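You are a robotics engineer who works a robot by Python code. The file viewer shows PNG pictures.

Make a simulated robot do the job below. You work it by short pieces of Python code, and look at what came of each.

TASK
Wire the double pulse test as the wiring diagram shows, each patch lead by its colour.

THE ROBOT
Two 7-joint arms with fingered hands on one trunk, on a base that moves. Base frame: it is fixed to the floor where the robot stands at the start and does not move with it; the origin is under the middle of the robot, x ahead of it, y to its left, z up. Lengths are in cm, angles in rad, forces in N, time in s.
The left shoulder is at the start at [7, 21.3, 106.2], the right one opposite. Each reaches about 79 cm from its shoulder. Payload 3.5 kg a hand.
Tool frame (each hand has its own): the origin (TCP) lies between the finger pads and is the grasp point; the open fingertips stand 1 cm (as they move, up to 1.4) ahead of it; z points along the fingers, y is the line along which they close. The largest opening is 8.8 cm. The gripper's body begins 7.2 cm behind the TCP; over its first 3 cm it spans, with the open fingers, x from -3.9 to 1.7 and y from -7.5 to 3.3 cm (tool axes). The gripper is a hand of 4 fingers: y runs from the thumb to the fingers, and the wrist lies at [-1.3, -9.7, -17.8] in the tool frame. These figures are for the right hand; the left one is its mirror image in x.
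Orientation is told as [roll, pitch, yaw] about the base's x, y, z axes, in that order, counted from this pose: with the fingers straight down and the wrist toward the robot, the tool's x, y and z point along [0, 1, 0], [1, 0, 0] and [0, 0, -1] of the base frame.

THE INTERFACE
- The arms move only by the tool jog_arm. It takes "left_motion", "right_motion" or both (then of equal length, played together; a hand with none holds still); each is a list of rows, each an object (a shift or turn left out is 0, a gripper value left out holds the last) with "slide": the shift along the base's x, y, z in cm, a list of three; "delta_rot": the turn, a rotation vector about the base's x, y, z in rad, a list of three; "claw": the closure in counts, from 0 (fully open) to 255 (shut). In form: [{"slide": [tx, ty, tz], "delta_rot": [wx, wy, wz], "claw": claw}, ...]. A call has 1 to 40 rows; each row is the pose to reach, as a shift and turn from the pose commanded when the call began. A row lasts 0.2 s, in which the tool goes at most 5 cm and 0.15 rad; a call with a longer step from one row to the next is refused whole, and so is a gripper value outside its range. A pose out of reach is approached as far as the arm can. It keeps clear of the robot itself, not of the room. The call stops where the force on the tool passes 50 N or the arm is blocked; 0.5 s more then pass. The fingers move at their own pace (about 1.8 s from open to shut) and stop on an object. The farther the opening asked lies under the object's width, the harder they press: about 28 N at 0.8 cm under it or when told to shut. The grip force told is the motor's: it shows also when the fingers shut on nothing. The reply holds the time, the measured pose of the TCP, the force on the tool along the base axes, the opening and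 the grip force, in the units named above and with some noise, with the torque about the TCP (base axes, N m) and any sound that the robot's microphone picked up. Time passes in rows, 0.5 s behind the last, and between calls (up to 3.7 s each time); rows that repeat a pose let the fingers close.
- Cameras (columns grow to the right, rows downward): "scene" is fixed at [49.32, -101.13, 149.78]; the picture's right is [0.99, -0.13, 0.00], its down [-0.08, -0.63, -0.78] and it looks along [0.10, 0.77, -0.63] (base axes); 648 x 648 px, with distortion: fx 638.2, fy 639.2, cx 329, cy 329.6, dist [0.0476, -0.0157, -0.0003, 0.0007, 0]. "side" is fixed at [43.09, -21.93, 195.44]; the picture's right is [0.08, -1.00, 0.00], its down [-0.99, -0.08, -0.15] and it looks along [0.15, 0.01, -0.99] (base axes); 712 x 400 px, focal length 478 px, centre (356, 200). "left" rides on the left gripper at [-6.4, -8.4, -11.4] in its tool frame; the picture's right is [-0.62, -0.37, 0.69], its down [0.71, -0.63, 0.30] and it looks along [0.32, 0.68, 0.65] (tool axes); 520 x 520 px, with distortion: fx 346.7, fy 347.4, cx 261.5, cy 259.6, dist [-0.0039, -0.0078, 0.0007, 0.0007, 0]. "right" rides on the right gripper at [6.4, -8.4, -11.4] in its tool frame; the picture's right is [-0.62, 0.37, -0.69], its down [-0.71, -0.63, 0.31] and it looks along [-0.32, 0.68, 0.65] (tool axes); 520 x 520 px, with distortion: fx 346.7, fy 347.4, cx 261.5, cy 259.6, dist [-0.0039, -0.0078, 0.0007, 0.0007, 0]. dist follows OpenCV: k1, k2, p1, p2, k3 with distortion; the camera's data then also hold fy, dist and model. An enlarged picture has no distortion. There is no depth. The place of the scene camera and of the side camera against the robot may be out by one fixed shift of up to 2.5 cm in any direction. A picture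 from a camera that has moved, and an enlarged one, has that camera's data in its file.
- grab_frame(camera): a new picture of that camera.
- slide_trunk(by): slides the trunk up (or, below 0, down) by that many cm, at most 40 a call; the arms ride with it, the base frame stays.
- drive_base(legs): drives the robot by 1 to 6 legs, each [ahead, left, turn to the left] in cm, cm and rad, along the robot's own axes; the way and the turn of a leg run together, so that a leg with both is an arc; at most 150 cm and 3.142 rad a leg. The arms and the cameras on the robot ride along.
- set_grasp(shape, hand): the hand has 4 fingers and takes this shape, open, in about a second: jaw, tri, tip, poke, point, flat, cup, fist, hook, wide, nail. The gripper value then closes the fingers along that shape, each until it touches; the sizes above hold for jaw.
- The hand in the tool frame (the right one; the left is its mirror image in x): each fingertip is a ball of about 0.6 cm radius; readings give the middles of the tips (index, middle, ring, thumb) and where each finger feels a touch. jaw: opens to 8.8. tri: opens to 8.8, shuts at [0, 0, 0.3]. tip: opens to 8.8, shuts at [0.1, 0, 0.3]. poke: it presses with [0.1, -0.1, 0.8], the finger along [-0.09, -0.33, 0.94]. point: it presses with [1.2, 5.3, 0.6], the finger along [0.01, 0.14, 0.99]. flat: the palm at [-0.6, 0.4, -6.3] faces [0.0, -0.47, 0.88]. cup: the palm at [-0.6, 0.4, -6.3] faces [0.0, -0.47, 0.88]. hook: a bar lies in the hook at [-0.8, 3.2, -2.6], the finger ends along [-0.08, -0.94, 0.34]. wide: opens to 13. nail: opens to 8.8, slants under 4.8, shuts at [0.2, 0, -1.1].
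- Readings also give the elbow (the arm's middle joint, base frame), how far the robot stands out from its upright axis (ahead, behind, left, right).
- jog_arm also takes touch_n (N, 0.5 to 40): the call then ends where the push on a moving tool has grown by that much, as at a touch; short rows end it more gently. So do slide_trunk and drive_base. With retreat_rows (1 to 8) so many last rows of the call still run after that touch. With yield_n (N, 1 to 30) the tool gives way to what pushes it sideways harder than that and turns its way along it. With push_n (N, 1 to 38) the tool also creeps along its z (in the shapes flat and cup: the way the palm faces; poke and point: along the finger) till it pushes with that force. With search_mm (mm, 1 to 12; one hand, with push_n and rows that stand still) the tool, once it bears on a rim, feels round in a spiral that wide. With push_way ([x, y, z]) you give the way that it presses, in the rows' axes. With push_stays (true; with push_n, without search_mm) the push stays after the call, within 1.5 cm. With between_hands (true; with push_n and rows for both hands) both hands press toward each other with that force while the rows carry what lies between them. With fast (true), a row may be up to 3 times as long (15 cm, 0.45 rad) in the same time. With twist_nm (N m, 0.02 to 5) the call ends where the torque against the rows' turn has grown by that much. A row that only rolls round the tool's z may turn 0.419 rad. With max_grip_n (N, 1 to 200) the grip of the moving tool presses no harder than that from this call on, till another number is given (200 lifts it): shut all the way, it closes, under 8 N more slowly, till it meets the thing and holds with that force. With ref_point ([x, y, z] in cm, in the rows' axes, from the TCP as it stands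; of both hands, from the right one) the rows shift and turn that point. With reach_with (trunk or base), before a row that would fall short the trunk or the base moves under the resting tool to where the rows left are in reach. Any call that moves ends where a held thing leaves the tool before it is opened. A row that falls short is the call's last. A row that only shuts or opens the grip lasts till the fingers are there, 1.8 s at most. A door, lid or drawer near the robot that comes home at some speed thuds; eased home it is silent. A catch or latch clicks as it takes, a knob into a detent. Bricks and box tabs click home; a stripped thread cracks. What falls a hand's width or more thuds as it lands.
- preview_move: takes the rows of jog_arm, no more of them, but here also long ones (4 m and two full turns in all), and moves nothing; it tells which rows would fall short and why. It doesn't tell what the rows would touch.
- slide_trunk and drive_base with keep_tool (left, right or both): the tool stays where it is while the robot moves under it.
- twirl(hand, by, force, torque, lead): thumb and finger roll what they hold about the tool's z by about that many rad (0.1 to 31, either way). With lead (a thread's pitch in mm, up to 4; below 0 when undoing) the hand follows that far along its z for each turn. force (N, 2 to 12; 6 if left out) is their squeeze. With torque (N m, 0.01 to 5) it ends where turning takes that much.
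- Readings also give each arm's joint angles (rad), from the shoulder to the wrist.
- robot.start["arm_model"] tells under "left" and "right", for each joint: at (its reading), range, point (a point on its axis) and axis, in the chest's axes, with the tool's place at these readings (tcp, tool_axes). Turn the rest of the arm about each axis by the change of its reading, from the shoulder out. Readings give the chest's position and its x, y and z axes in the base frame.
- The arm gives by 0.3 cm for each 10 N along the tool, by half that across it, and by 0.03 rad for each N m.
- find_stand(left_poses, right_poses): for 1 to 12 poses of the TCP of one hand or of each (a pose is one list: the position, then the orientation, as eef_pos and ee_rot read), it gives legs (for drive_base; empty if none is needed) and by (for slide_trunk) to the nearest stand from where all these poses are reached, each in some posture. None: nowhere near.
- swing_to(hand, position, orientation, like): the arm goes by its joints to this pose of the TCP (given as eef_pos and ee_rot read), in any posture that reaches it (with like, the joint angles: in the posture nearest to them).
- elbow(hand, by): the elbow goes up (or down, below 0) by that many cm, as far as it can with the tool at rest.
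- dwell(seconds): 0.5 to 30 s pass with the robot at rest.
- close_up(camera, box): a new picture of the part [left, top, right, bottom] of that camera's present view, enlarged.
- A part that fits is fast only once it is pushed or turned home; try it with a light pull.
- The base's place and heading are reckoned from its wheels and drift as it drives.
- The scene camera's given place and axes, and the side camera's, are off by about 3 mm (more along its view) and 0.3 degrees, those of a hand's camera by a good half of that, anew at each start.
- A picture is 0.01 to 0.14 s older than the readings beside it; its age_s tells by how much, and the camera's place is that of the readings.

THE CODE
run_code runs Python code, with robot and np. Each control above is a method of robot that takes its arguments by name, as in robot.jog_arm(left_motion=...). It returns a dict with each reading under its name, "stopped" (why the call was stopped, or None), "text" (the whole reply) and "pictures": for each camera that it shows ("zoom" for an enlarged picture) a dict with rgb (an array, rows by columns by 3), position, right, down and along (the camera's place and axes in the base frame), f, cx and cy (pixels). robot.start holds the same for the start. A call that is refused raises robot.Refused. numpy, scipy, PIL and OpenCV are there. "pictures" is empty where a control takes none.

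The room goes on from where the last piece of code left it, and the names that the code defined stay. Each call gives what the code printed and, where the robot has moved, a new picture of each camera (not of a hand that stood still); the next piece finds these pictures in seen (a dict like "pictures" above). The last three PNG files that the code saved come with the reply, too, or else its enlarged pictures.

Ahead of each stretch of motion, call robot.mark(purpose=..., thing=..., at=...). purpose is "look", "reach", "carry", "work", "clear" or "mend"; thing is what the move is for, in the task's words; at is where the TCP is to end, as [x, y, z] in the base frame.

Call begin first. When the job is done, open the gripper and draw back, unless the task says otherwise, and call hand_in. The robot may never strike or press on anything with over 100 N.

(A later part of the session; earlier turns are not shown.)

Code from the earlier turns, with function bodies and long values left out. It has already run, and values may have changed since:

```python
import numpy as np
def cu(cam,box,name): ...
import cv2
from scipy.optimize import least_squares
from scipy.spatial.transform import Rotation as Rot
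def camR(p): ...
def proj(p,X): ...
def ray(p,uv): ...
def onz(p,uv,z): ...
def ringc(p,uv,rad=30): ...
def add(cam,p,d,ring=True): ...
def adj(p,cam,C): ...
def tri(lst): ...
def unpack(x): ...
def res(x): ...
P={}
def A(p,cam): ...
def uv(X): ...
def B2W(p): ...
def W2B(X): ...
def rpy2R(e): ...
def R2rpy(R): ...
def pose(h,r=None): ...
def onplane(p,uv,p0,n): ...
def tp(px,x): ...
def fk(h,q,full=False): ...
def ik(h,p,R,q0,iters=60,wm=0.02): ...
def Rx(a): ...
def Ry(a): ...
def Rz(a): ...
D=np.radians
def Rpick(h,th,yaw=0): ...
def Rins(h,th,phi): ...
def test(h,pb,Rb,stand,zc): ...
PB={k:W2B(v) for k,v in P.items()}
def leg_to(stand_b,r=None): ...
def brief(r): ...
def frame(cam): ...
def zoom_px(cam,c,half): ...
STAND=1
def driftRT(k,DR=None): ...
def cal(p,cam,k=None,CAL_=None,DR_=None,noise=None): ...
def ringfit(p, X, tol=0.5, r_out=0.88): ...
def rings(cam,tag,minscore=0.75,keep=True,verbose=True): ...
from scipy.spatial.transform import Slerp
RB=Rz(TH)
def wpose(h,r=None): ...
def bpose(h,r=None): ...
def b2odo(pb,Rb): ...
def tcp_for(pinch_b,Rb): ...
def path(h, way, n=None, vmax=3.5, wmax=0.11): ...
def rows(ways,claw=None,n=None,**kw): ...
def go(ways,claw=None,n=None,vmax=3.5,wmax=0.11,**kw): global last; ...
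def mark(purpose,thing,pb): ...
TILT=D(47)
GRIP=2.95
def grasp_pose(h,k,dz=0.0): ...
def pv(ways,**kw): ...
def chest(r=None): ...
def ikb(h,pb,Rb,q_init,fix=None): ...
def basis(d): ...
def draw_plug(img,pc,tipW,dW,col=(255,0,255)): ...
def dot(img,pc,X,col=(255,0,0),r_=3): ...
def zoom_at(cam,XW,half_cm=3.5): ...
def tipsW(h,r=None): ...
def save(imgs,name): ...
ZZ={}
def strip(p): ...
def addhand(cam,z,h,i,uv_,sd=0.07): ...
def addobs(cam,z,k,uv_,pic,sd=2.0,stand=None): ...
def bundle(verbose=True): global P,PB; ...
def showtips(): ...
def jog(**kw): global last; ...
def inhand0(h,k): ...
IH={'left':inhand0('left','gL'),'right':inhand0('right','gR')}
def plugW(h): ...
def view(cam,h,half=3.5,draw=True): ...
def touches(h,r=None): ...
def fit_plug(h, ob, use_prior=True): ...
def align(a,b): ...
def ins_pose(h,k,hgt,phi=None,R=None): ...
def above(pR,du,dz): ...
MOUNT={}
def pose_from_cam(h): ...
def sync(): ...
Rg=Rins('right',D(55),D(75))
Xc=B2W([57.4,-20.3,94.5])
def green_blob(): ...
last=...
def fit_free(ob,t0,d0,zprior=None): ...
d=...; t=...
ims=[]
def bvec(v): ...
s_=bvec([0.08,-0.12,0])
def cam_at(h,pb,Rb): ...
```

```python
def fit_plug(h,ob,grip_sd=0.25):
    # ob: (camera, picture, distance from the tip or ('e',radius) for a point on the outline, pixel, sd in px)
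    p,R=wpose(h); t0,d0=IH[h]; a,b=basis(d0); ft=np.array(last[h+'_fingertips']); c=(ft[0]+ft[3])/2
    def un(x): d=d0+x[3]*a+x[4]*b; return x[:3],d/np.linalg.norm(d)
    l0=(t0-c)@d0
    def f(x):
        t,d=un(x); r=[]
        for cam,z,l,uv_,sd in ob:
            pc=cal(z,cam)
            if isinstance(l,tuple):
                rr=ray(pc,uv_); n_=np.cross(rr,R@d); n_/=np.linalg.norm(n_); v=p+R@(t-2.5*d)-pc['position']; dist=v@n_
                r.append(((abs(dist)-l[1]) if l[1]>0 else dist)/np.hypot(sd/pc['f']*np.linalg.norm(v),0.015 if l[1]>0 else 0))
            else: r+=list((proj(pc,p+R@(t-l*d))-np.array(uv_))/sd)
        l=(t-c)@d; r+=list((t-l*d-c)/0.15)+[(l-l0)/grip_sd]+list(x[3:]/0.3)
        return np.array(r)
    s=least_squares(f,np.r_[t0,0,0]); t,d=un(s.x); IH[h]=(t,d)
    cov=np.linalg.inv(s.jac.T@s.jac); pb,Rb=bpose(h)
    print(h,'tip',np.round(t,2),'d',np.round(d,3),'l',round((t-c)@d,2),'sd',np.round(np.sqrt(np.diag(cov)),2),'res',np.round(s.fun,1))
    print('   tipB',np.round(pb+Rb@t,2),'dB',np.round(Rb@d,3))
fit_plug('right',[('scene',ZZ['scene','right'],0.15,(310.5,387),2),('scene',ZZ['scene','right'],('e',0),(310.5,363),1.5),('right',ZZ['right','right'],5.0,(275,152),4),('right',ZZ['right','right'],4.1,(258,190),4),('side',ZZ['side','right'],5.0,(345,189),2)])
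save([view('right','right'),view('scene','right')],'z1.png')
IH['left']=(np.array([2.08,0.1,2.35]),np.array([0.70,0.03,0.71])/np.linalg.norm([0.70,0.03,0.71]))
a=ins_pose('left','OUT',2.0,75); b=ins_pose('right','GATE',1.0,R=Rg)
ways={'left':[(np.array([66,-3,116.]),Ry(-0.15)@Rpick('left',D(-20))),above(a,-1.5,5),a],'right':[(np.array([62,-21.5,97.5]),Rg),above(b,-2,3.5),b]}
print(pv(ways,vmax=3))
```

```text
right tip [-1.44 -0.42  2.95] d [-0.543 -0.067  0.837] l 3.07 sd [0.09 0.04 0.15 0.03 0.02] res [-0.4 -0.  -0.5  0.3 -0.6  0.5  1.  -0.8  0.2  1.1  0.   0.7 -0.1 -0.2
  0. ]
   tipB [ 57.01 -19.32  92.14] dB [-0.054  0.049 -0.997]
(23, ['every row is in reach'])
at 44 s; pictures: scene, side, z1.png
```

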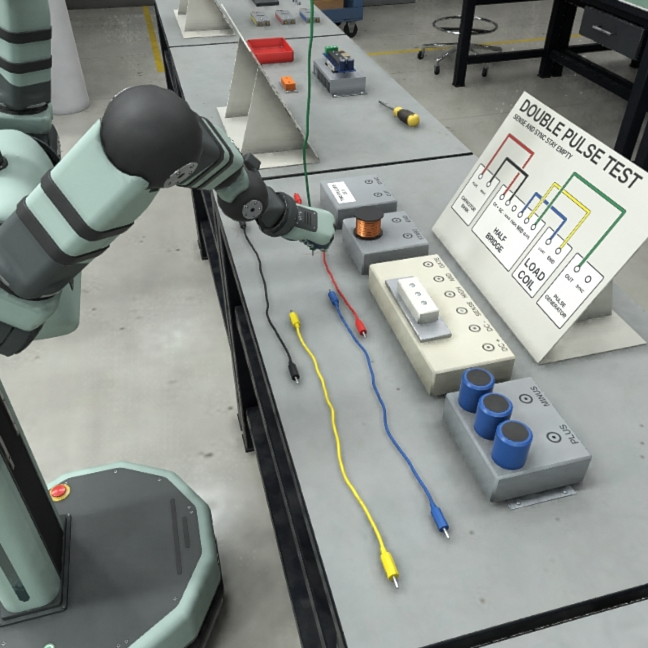

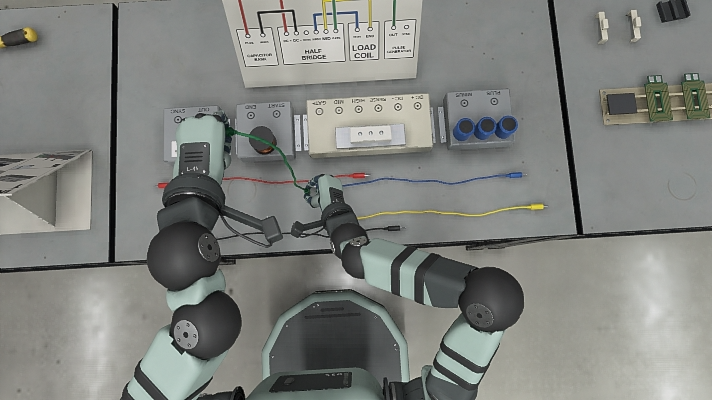

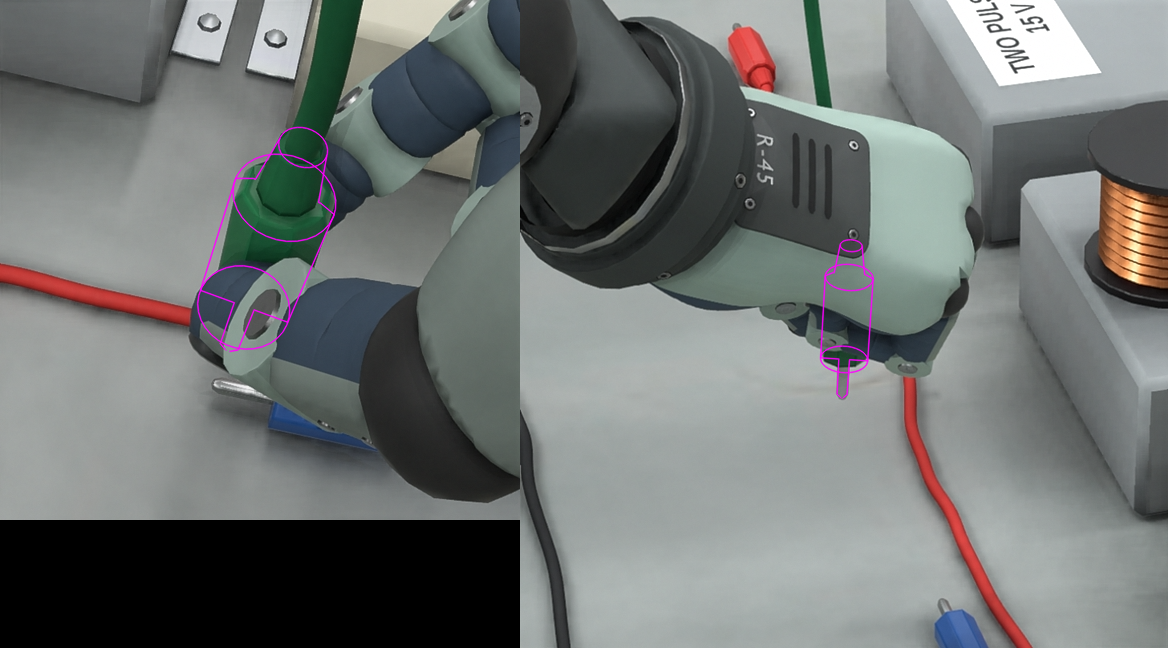

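```python
mark('carry','green patch lead',b[0])
go(ways,vmax=3)
print(last['left_fingertips'],last['right_fingertips'])
def views(h,name,camsl=None,draw=True,half=3.0):
    ims=[view(c,h,half,draw) for c in (camsl or (h,'scene','side'))]; save(ims,name)
views('right','z1.png',('right','scene')); views('left','z2.png',('left','scene')); save([view('side','left'),view('side','right')],'z3.png')
```

```text
t 49.7 stopped None base [9.56, -18.98, 0.143] chest z 106.25
  left B [76.75  4.32 94.31] rot [-0.776, 0.028, 0.396] F [-0.7, 0.3, -0.1] w 1.13 g 14.7 q [ 1.97  0.74  0.92  1.18  0.32 -0.32 -0.25]
  right B [ 76.73 -23.29  93.18] rot [0.579, -0.062, -0.124] F [-0.2, -0.2, -0.7] w 0.51 g 13.6 q [2.07 0.18 0.76 1.24 0.41 0.   0.15]
  > left_touch: [[-0.15, 0.57, 0.17], -, -, [0.02, -0.67, 0.3]]
  > right_touch: [[0.1, 0.41, 0.31], -, -, [-0.01, -0.82, 0.36]]
  > left joints allow a turn about the tool's z of: [1.047, -1.047]
  > right joints allow a turn about the tool's z of: [0.698, -1.396]
[[-0.07, 0.86, 0.24], [0.75, -0.15, -4.89], [2.04, -0.31, -5.52], [-0.03, -0.9, 0.24]] [[0.11, 0.74, 0.32], [-0.75, -0.26, -4.92], [-2.09, -0.35, -5.49], [0.03, -1.24, 0.13]]
at 50 s; pictures: scene, right, left, side, z1.png, z2.png, z3.png
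```

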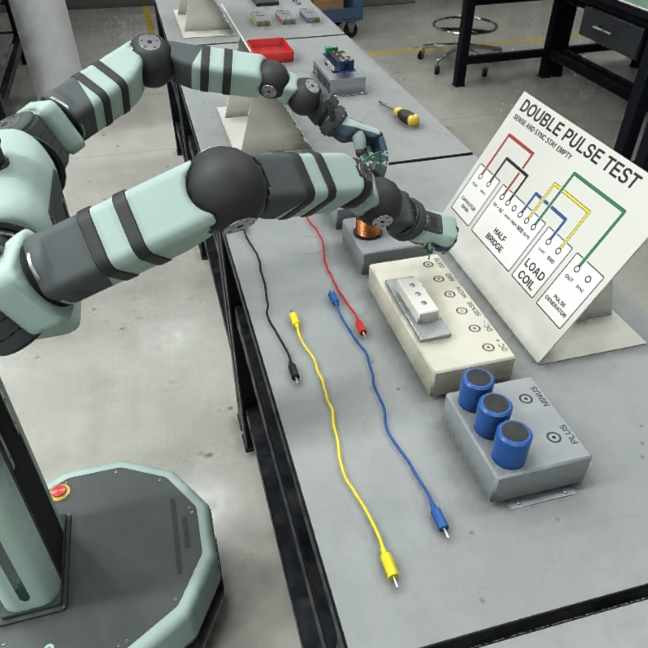

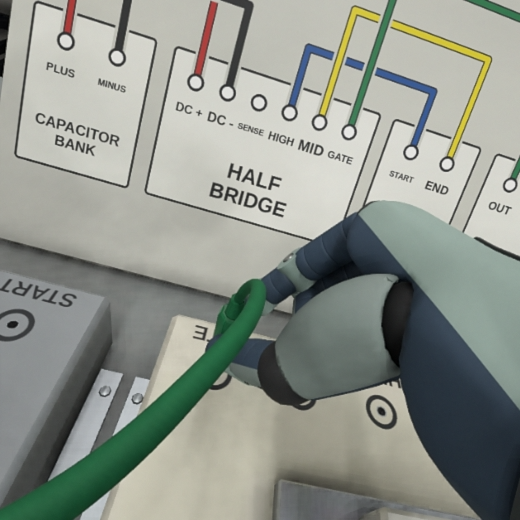

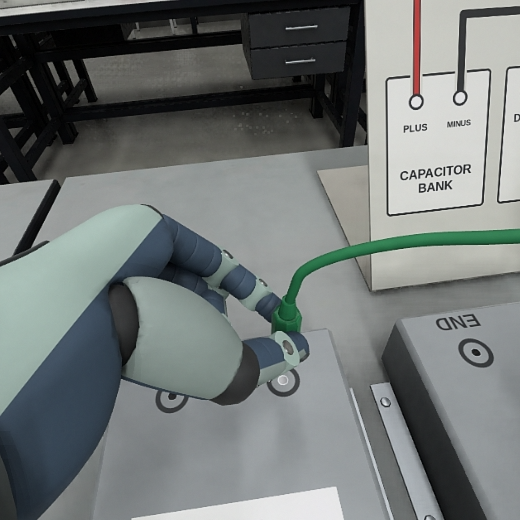

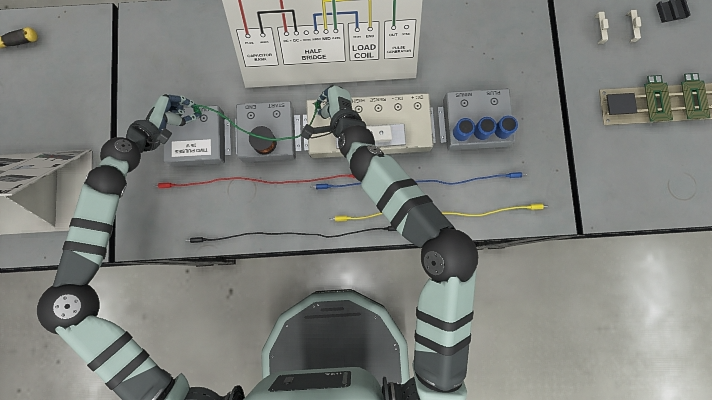

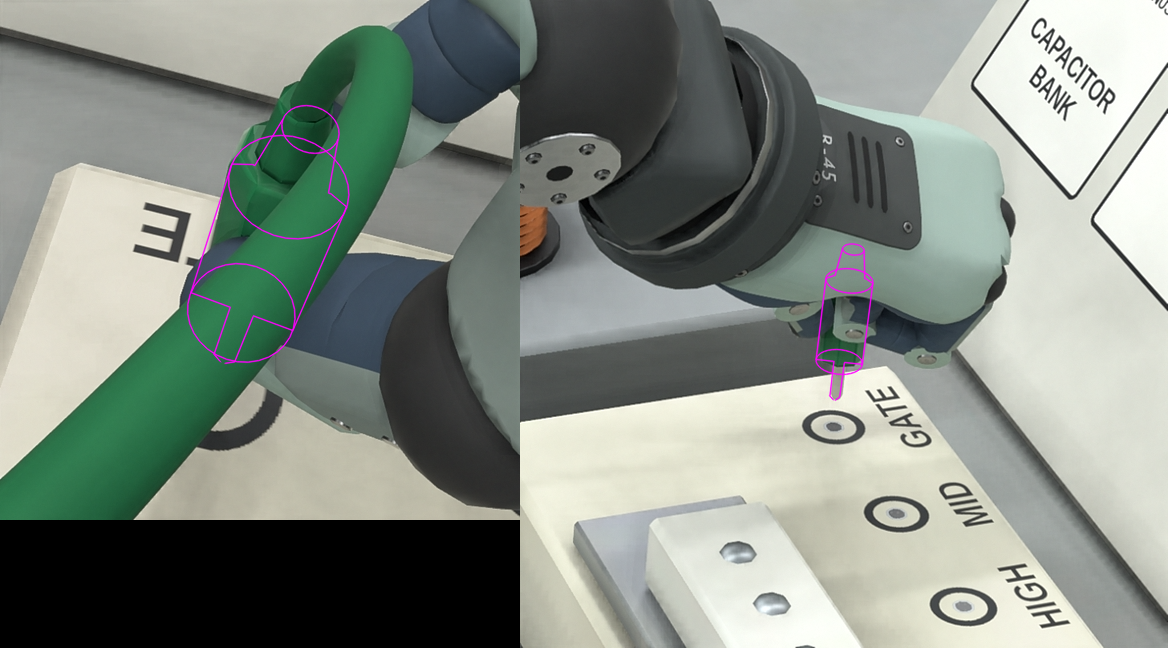

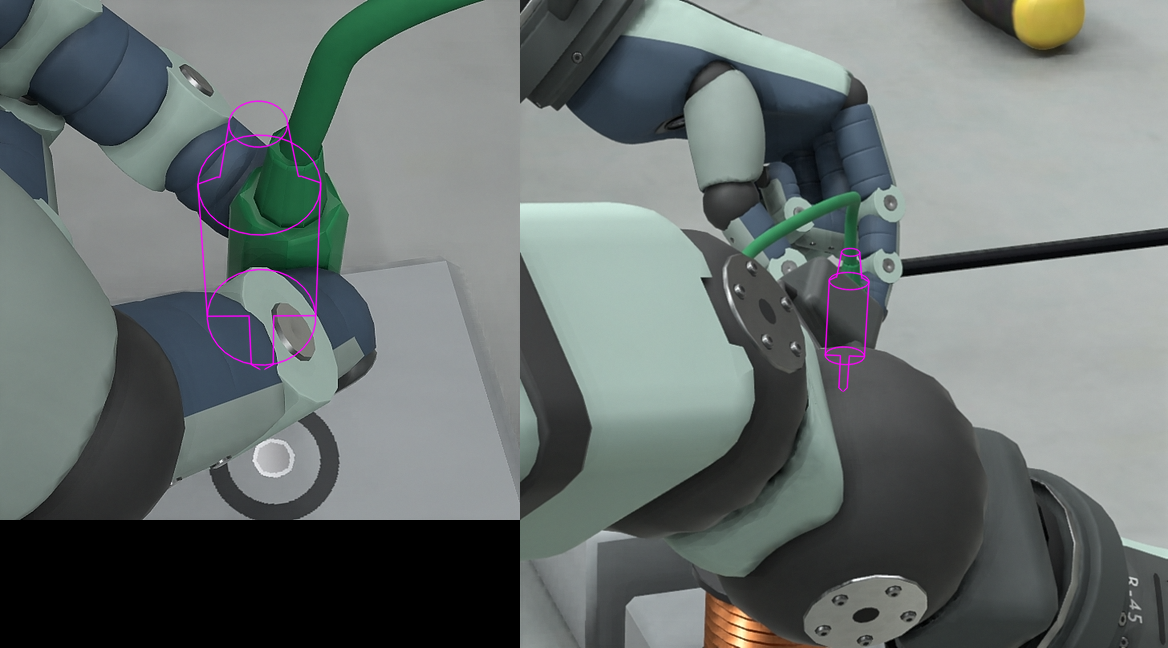

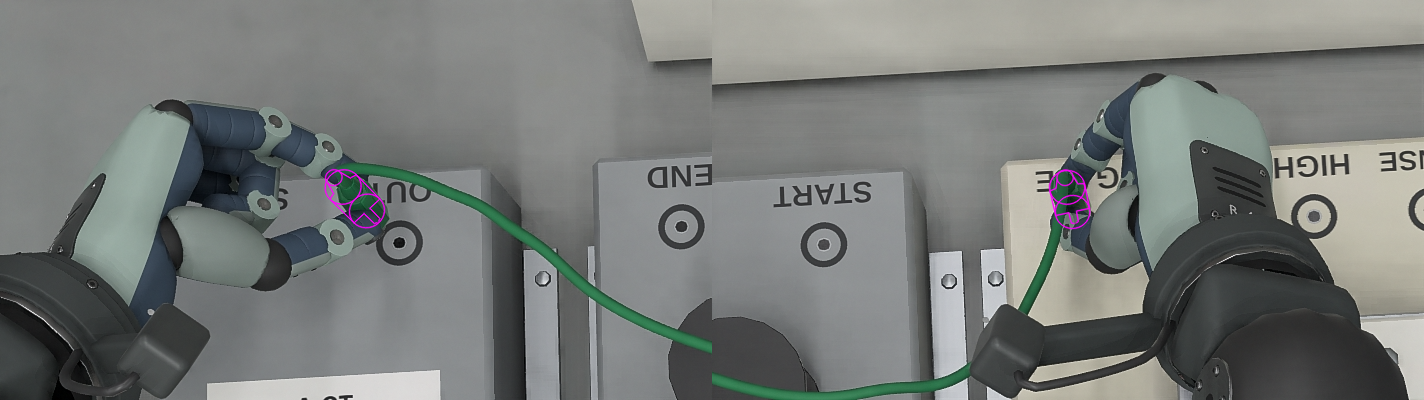

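```python
def zview(cam,h,l=2.5,half=1.0,draw=False):
    t,d=plugW(h); z=zoom_at(cam,t-l*d,half); im=z['rgb'].copy(); ZZ[cam,h]=z
    if draw: draw_plug(im,cal(z,cam),t,d)
    return im
def up(im,c,half,scale):
    # crop and enlarge round pixel c, with ticks that give the source picture's pixels
    x0,y0=int(c[0]-half),int(c[1]-half); M=np.array([[scale,0,-x0*scale],[0,scale,-y0*scale]],float)
    out=cv2.warpAffine(im,M,(2*half*scale,2*half*scale),flags=cv2.INTER_CUBIC)
    stp=10 if half<=50 else 20
    for x in range((x0//stp+1)*stp,x0+2*half,stp):
        X=(x-x0)*scale; cv2.line(out,(X,0),(X,7),(255,0,0),1); cv2.putText(out,str(x),(X-12,19),0,0.36,(255,0,0),1,cv2.LINE_AA)
    for y in range((y0//stp+1)*stp,y0+2*half,stp):
        Y=(y-y0)*scale; cv2.line(out,(0,Y),(7,Y),(255,0,0),1); cv2.putText(out,str(y),(9,Y+4),0,0.36,(255,0,0),1,cv2.LINE_AA)
    return out
save([zview('right','right',3.8,1.2)],'z1.png')
im=zview('scene','right',1); c=proj(cal(ZZ['scene','right'],'scene'),plugW('right')[0]); save([up(im,c+[0,-10],75,4)],'z2.png')
im=zview('side','right',4); c=proj(cal(ZZ['side','right'],'side'),plugW('right')[0]-4*plugW('right')[1]); save([up(im,c,50,6)],'z3.png')
rings('right','6'); rings('left','6')
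```

```text
right HIGH [0.13 0.  ] 0.92
left END [-0.06  0.09] 0.91
at 50 s; pictures: z1.png, z2.png, z3.png
```

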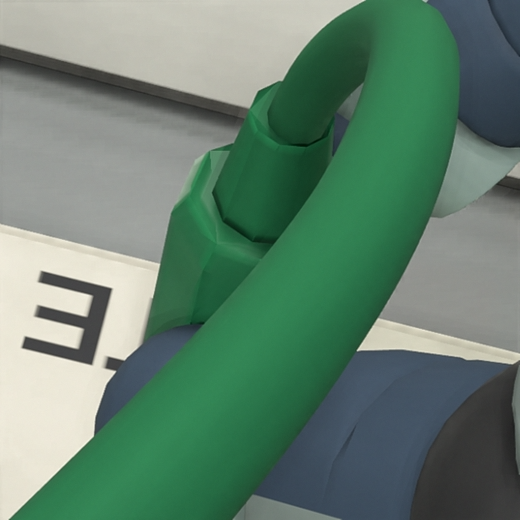

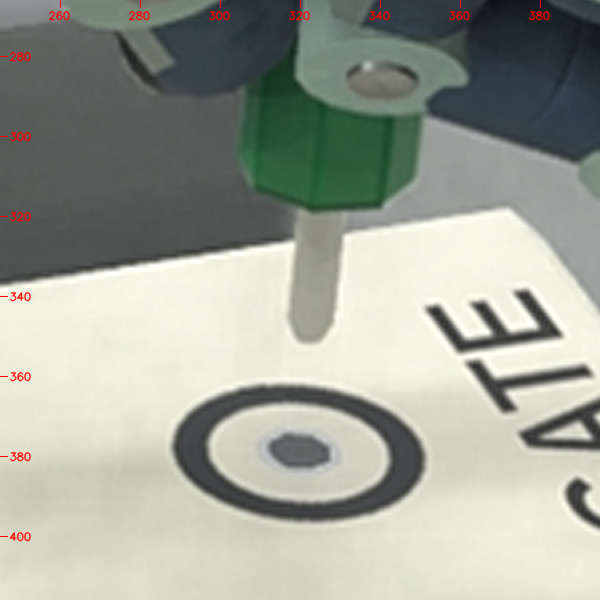

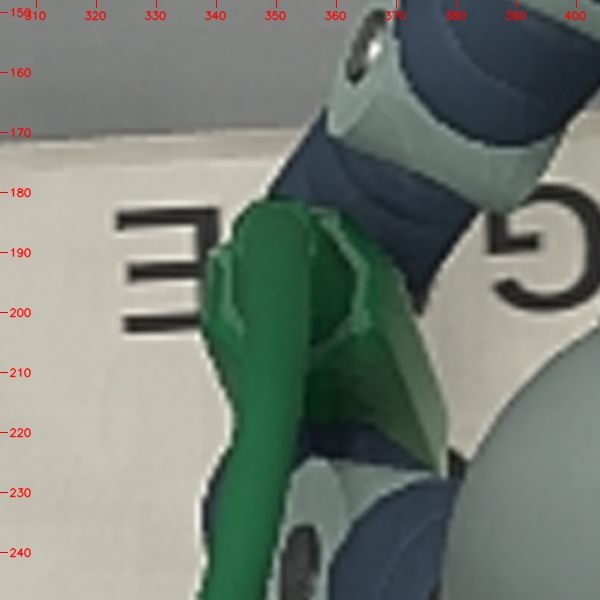

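```python
bundle()
RE=0.63
sc_,rc_,sd_=ZZ['scene','right'],ZZ['right','right'],ZZ['side','right']
fit_plug('right',[('scene',sc_,0.15,(323,346),1),('scene',sc_,('e',0),(324.8,320),0.7),('scene',sc_,1.3,(327,305.5),1.5),('scene',sc_,('e',0),(327.8,296),0.7),
 ('right',rc_,5.0,(292,113),6),('right',rc_,('e',RE),(172,212),6),('right',rc_,('e',RE),(147,335),6),
 ('side',sd_,4.0,(352.5,197),1.5),('side',sd_,('e',RE),(338,203),1),('side',sd_,('e',RE),(343,217),1),('side',sd_,('e',RE),(369,195),1),('side',sd_,('e',RE),(379,218),1)])
print('GATE',np.round(PB['GATE'],2),proj(cal(sc_,'scene'),P['GATE']))
def redraw(h,camsl):
    t,d=plugW(h); ims=[]
    for c in camsl:
        z=ZZ[c,h]; im=z['rgb'].copy(); draw_plug(im,cal(z,c),t,d); ims.append(im)
    return ims
save(redraw('right',('right','scene','side')),'z1.png')
```

```text
cost 25.3 n 105 drift [0.25   0.1855 0.001 ] z sock 89.0 z plug 84.6 hand res [-0.  -1.4 -0.1 -0.4  0.5 -0.3  0.3 -1.1  1.1 -0.3 -0.4  0.1]
  right [ 0.0766 -0.0288  0.4662 -0.0009 -0.0026 -0.0005]
  left [ 0.2031 -0.0395  0.1552 -0.0025 -0.001   0.0025]
right tip [-1.51 -0.4   2.61] d [-0.608 -0.072  0.79 ] l 2.86 sd [0.03 0.02 0.06 0.01 0.01] res [-0.8 -1.8 -0.5 -0.5  2.2 -0.1 -0.7  0.8 -0.1  0.2 -0.  -0.8 -0.7  0.2
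 -1.1 -0.5  1.1  0.4  0.8 -1.   0.1  0.2]
   tipB [ 76.85 -22.85  90.14] dB [-0.03  -0.071 -0.997]
GATE [ 76.95 -22.7   89.  ] [319.16038737 378.80031525]
at 50 s; pictures: z1.png
```

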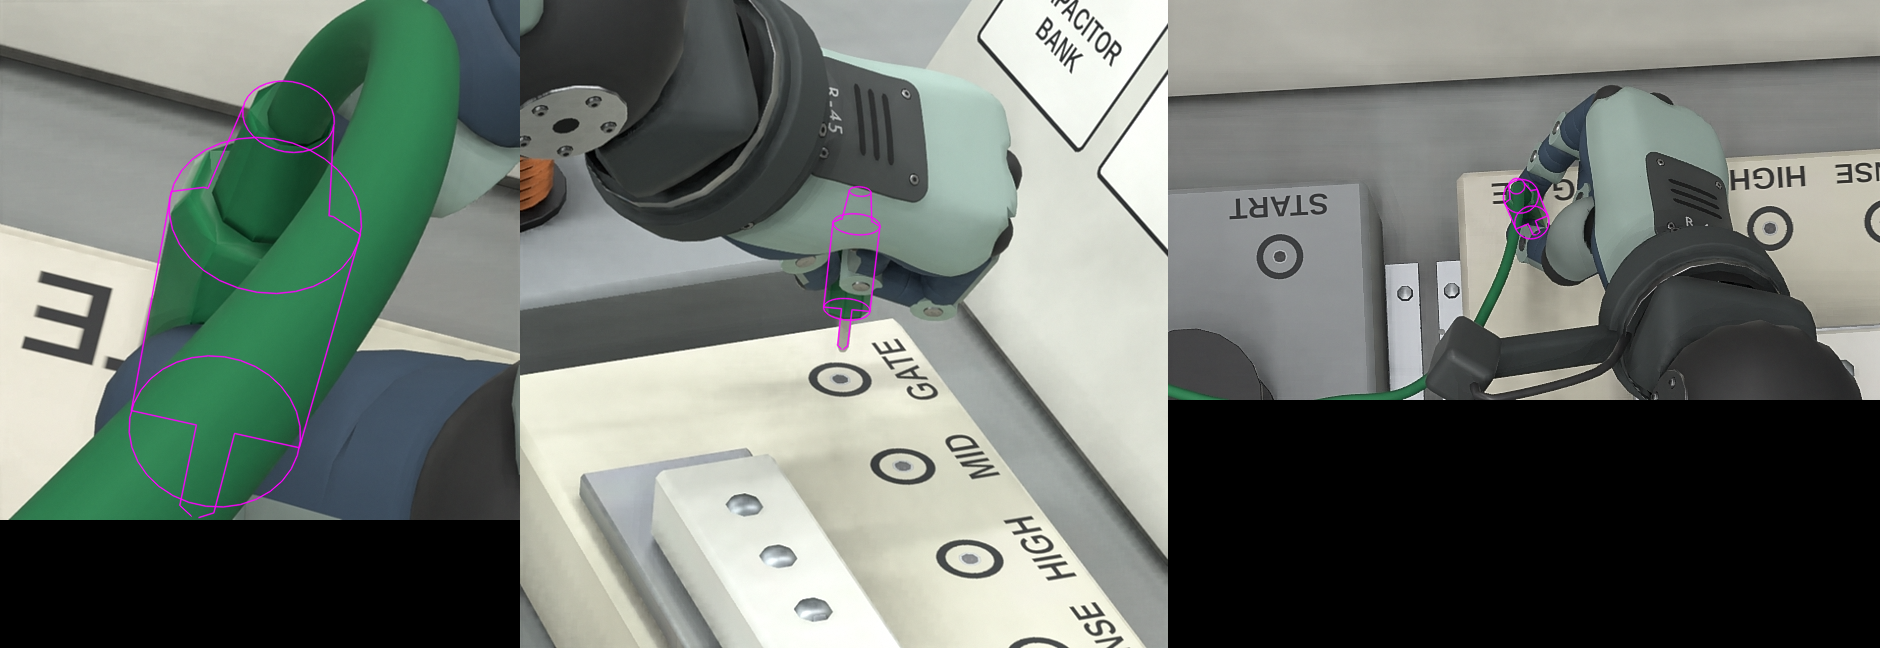

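```python
def rowto(h,pb,Rb,p0,R0_):
    p,R=b2odo(pb,Rb); return dict(slide=[float(a) for a in p-p0],delta_rot=[float(a) for a in Rot.from_matrix(R@R0_.T).as_rotvec()])
def tipB(h):
    pb,Rb=bpose(h); return pb+Rb@IH[h][0],Rb@IH[h][1]
def lower(h,k,hs,off=(0,0),**kw):
    p0,R0_=pose(h); R_=[]
    pf,Rf=ins_pose(h,k,hs[0]); pb,Rb=bpose(h); ang=np.linalg.norm(Rot.from_matrix(Rf@Rb.T).as_rotvec()); t0=tipB(h)[0]; t1=PB[k]+np.array([off[0],off[1],hs[0]])
    n=int(max(np.ceil(ang/0.07),np.ceil(np.linalg.norm(t1-t0)/1.0),1)); sl=Slerp([0,1],Rot.from_matrix([Rb,Rf]))
    for i in range(1,n+1):
        R=sl(i/n).as_matrix(); R_.append(rowto(h,t0+(t1-t0)*i/n-R@IH[h][0],R,p0,R0_))
    for z in hs[1:]: R_.append(rowto(h,pf+np.array([off[0],off[1],z-hs[0]]),Rf,p0,R0_))
    jog(**{h+'_motion':R_},**kw); t,d=tipB(h); print('tip - socket',np.round(t-PB[k],2),'d',np.round(d,3),last[h+'_fingertips'][0],last[h+'_fingertips'][3])
mark('work','green patch lead',ins_pose('right','GATE',-1.3)[0])
lower('right','GATE',[0.5,0.3,0.1,-0.1,-0.3,-0.5],touch_n=3)
im=zview('scene','right',1,draw=True); c=proj(cal(ZZ['scene','right'],'scene'),P['GATE']); save([up(ZZ['scene','right']['rgb'],c+[0,-20],75,4),up(im,c+[0,-20],75,4)],'z1.png')
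save([zview('right','right',3,2.5,True)],'z2.png')
```

```text
t 51.4 stopped None base [9.56, -18.98, 0.143] chest z 106.26
  left B [76.72  4.33 94.32] rot [-0.776, 0.028, 0.396] F [0.3, -0.1, 0.5] w 1.14 g 14.9 q [ 1.97  0.74  0.92  1.18  0.32 -0.32 -0.25]
  right B [ 76.8  -23.37  91.8 ] rot [0.655, -0.072, -0.129] F [0.0, 0.4, 2.3] w 0.51 g 14.2 q [2.02 0.23 0.76 1.29 0.32 0.08 0.15]
  > left_touch: [[-0.1, 0.78, 0.17], -, -, [-0.09, -0.49, 0.25]]
  > right_touch: [[0.17, 0.38, 0.29], -, -, [0.06, -0.82, 0.29]]
  > right joints allow a turn about the tool's z of: [0.873, -1.396]
tip - socket [ 0.05 -0.02 -0.21] d [-0.    -0.001 -1.   ] [0.11, 0.74, 0.32] [0.03, -1.24, 0.13]
at 51 s; pictures: scene, right, side, z1.png, z2.png
```

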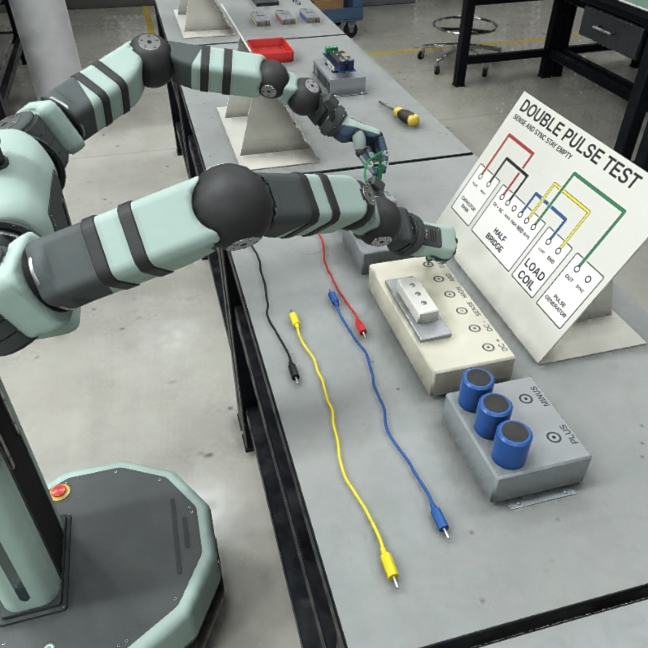

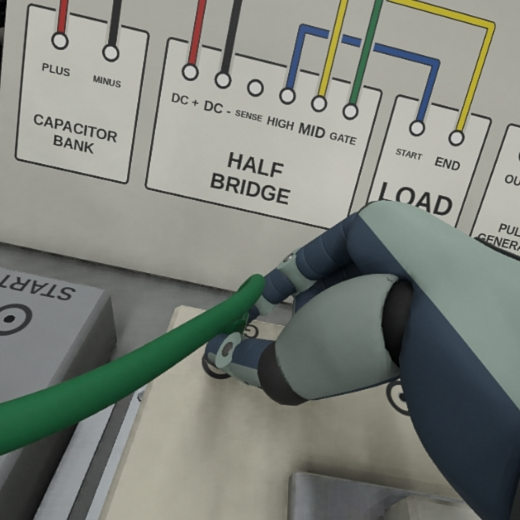

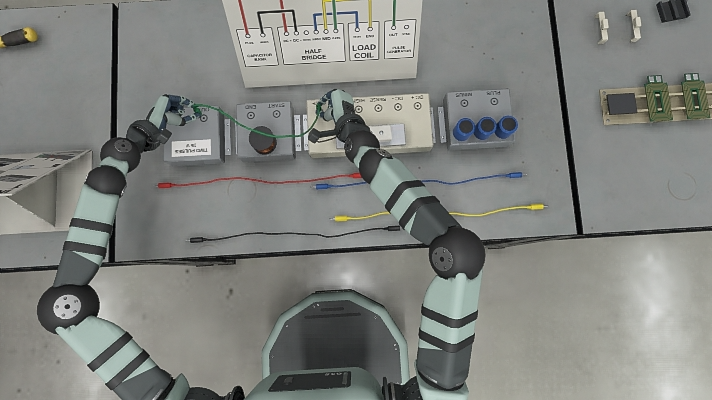

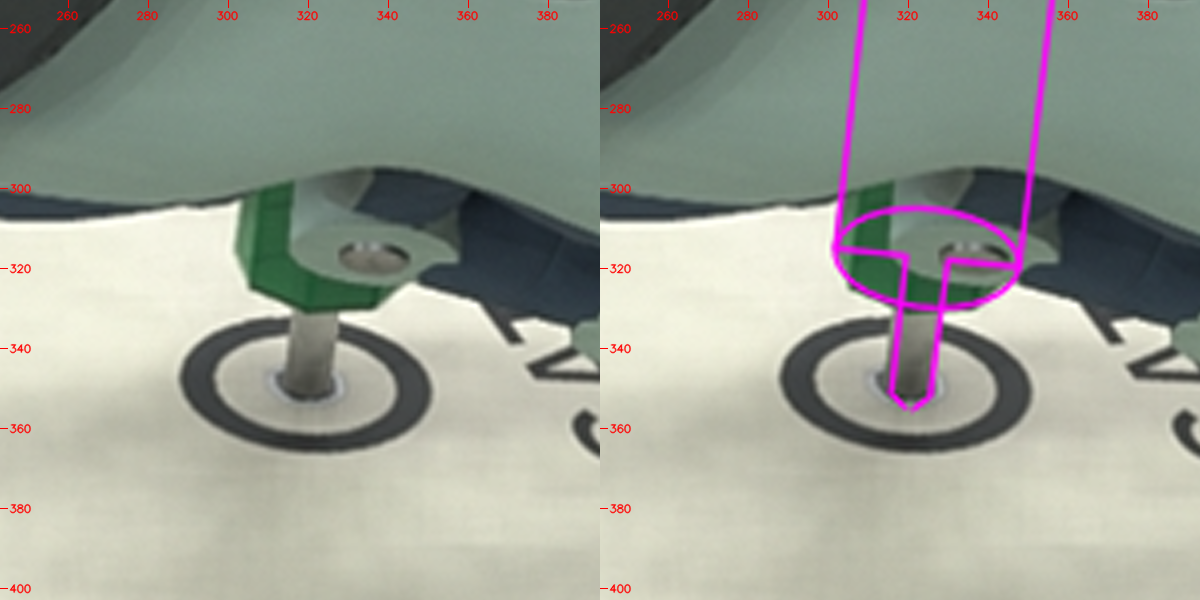

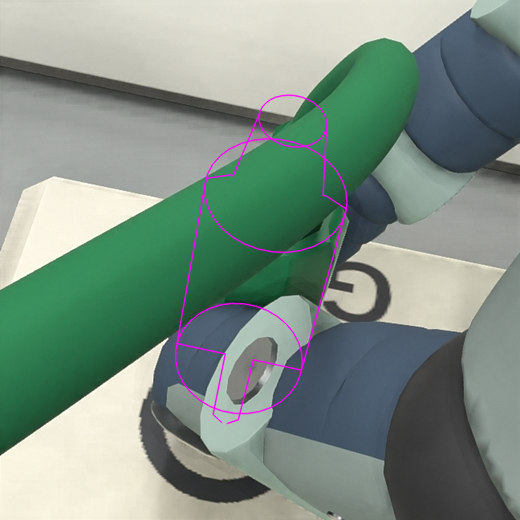

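```python
def push(h,k,dist,step=0.2,side=(0,0),**kw):
    n=int(np.ceil(abs(dist)/step)); R_=[dict(slide=bvec([side[0]*min(1,i/2),side[1]*min(1,i/2),-dist*i/n])) for i in range(1,n+1)]
    jog(**{h+'_motion':R_},**kw); t,d=tipB(h); print('tip - socket',np.round(t-PB[k],2),'d',np.round(d,3),last[h+'_fingertips'][0],last[h+'_fingertips'][3],'torque',last[h+'_wrist_torque'])
def sockview(k,cam='scene',h=None,half=75,scale=4):
    z=zoom_at(cam,P[k]+[0,0,1],1.0); pc=cal(z,cam); c=proj(pc,P[k]+[0,0,0.8]); im=z['rgb'].copy(); ZZ[cam,h]=z
    out=[up(z['rgb'],c,half,scale)]
    if h: draw_plug(im,pc,*plugW(h)); out.append(up(im,c,half,scale))
    return out
push('right','GATE',1.2,touch_n=10)
save(sockview('GATE',h='right'),'z1.png'); save([zview('right','right',3,2.5,True)],'z2.png')
```

```text
t 52.9 stopped None base [9.56, -18.98, 0.143] chest z 106.48
  left B [76.63  4.2  94.32] rot [-0.776, 0.026, 0.396] F [-0.4, 0.2, 0.4] w 1.14 g 15.2 q [ 1.97  0.74  0.91  1.18  0.31 -0.32 -0.25]
  right B [ 76.87 -23.37  91.11] rot [0.661, -0.075, -0.131] F [-1.0, -0.7, 10.3] w 0.52 g 14.2 q [2.   0.23 0.76 1.28 0.3  0.1  0.14]
  > left_touch: [[-0.03, 0.68, 0.27], -, -, [-0.06, -0.43, 0.21]]
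  > right_touch: [[0.02, 0.4, 0.35], -, -, [0.02, -0.87, 0.41]]
  > right joints allow a turn about the tool's z of: [0.873, -1.396]
tip - socket [ 0.14 -0.01 -0.9 ] d [ 0.004  0.004 -1.   ] [0.11, 0.74, 0.32] [0.09, -1.22, 0.37] torque [0.0, 0.03, 0.01]
at 53 s; pictures: scene, right, side, z1.png, z2.png
```

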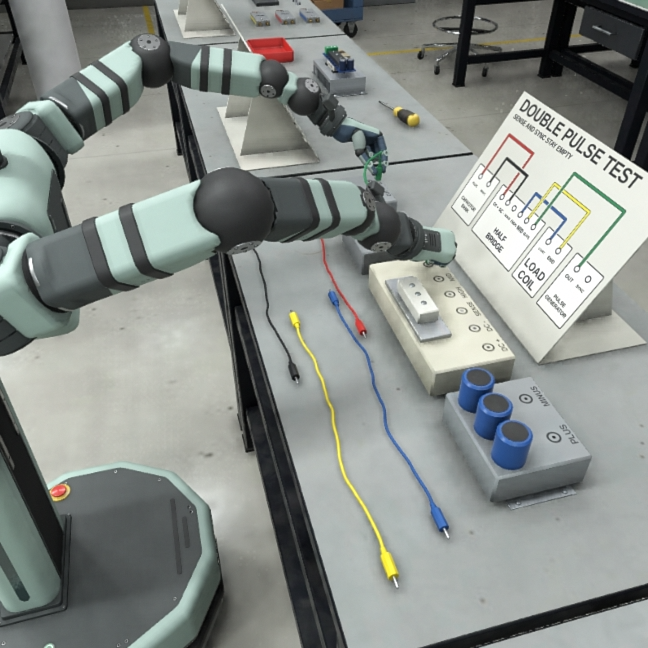

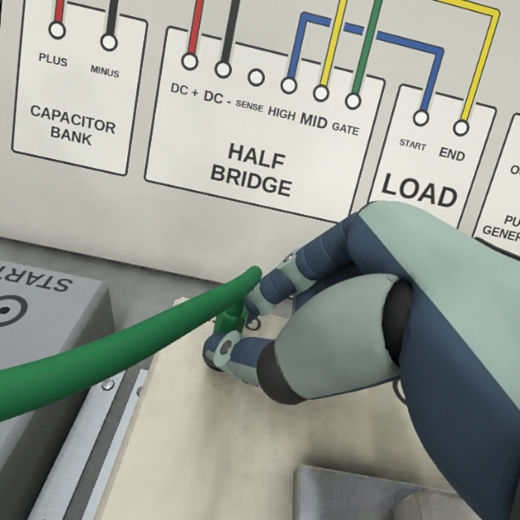

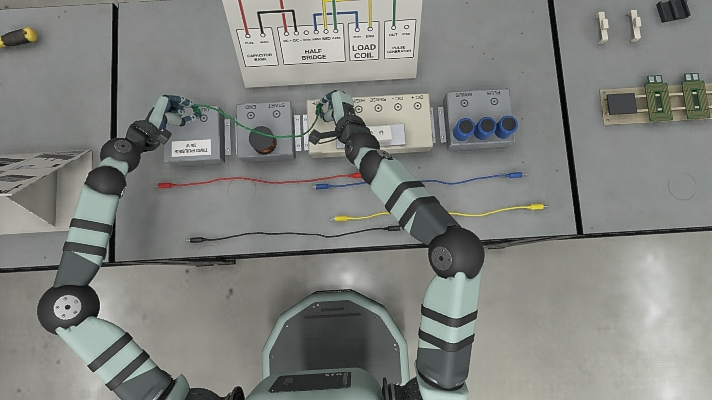

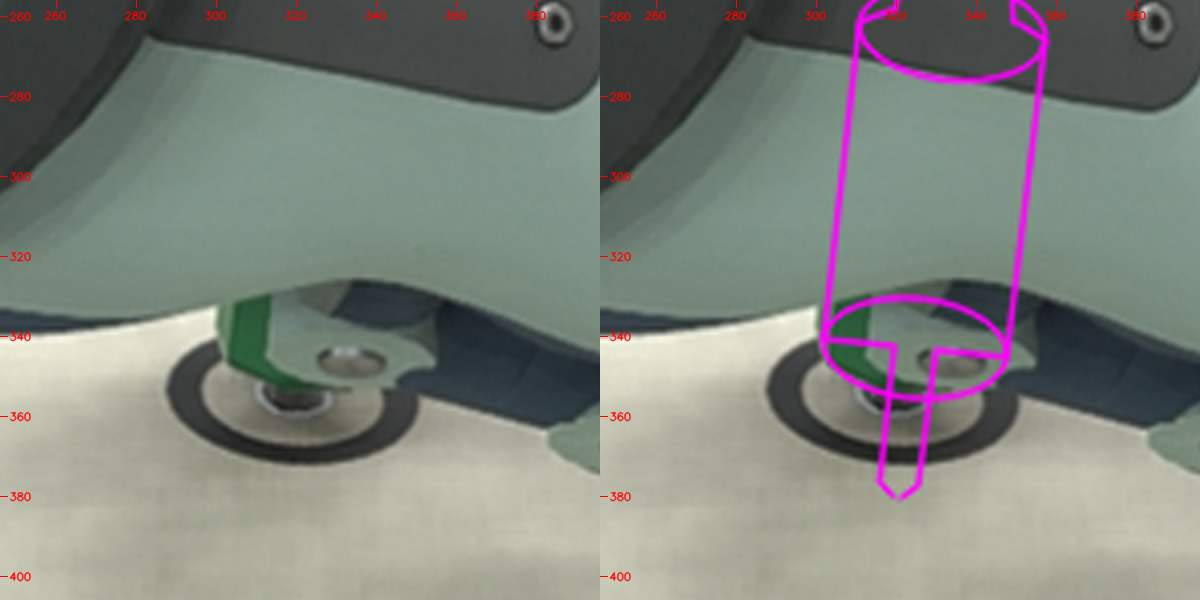

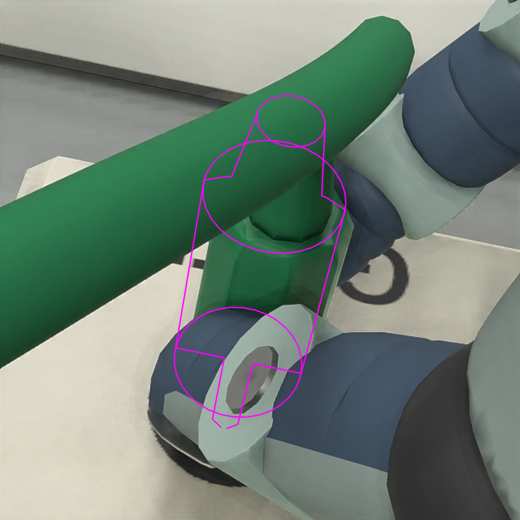

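```python
push('right','GATE',0.7,step=0.14,side=(-0.14,0),touch_n=9)
save(sockview('GATE',h='right'),'z1.png'); save([zview('right','right',3,2.5,True)],'z2.png')
```

```text
t 54.3 stopped None base [9.57, -18.98, 0.143] chest z 106.48
  left B [76.62  4.18 94.32] rot [-0.776, 0.026, 0.396] F [0.6, -0.7, -0.8] w 1.14 g 14.8 q [ 1.97  0.74  0.91  1.18  0.32 -0.32 -0.25]
  right B [ 76.8  -23.35  90.57] rot [0.663, -0.08, -0.13] F [-0.5, -0.8, 10.9] w 0.5 g 13.5 q [1.99 0.23 0.76 1.29 0.29 0.11 0.14]
  > left_touch: [[-0.14, 0.72, 0.14], -, -, [-0.1, -0.48, 0.21]]
  > right_touch: [[0.1, 0.42, 0.3], -, -, [0.24, -0.85, 0.24]]
  > right joints allow a turn about the tool's z of: [0.873, -1.396]
  > heard: snap
tip - socket [ 0.08  0.01 -1.44] d [ 0.01   0.005 -1.   ] [0.11, 0.74, 0.32] [0.23, -1.2, 0.32] torque [0.06, 0.02, 0.01]
at 54 s; pictures: scene, right, side, z1.png, z2.png
```

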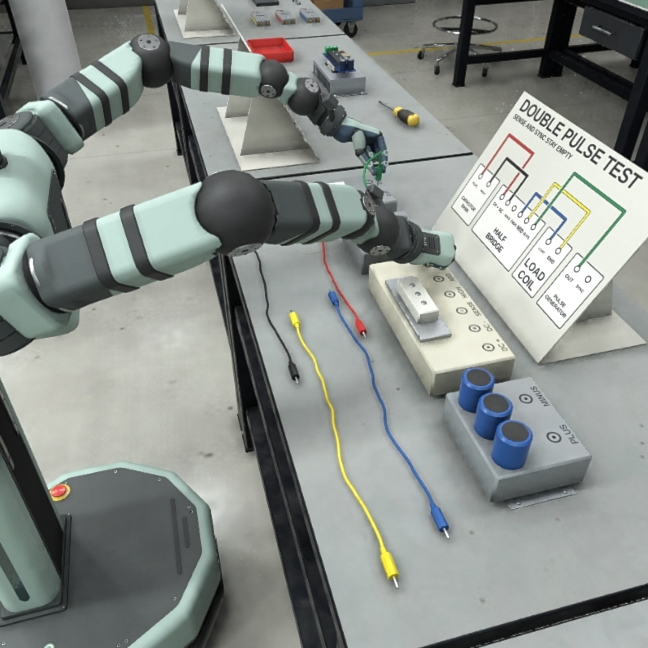

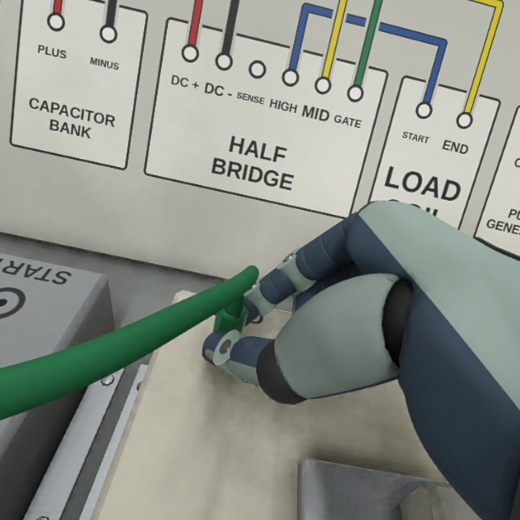

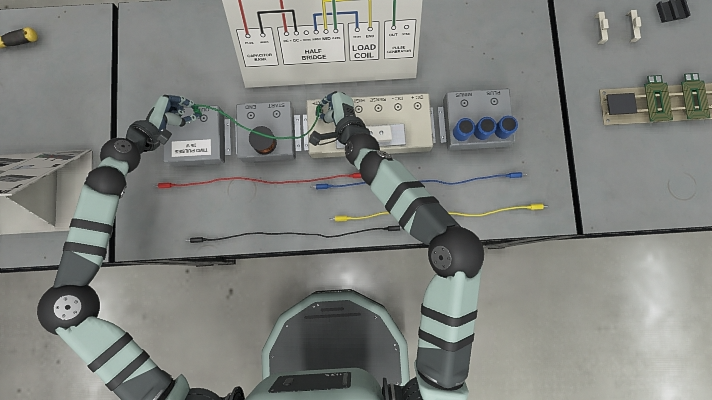

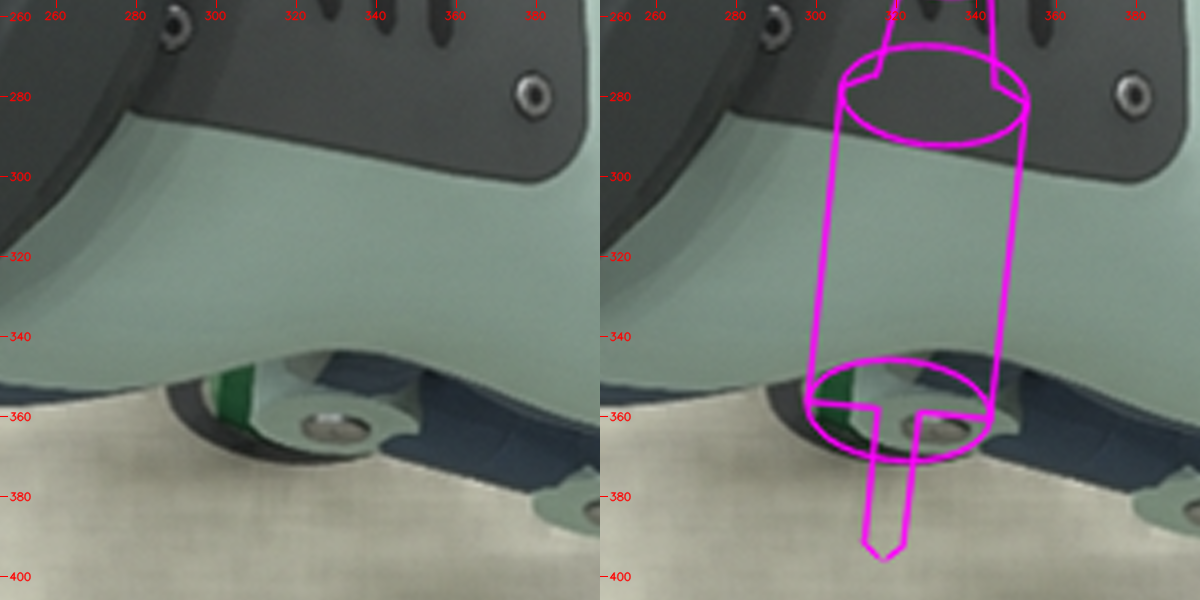

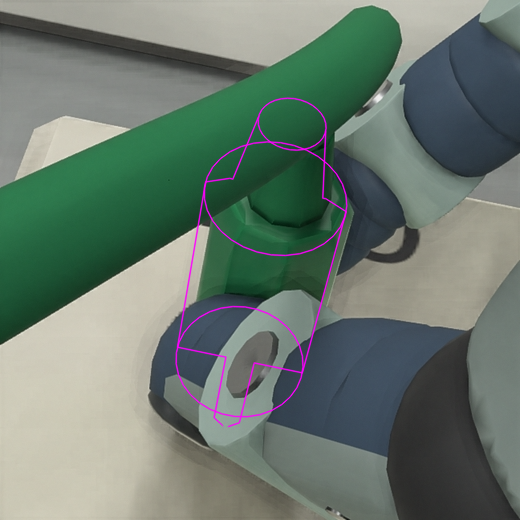

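```python
def release_rows(h,after,claw=178,back=3.5,rise=1.5,vmax=3.5):
    pb,Rb=bpose(h); hd=Rb[:,2].copy(); hd[2]=0; hd/=np.linalg.norm(hd)
    p0,R0_=pose(h)
    first=[dict(rowto(h,pb+[0,0,0.1],Rb,p0,R0_),claw=claw)]*2
    way=[(pb-back*hd+np.array([0,0,rise]),Rb)]+after
    rest=path(h,way,path(h,way,vmax=vmax),vmax=vmax)
    # begin the path from the eased pose
    for i,x in enumerate(rest): x['slide'][2]+=0.1*max(0,1-i/2)
    return first+rest
pb,Rb=bpose('right')
after=[(np.array([71,-33,98.]),Rins('right',D(62),D(80))),(tcp_for([61.5,-41.6,93],Rpick('right',TILT)),Rpick('right',TILT))]
R_=release_rows('right',after); print(len(R_),robot.preview_move(right_motion=R_)['text'].split('\n')[0])
```

```text
24 every row is in reach
at 54 s; pictures: scene, side
```

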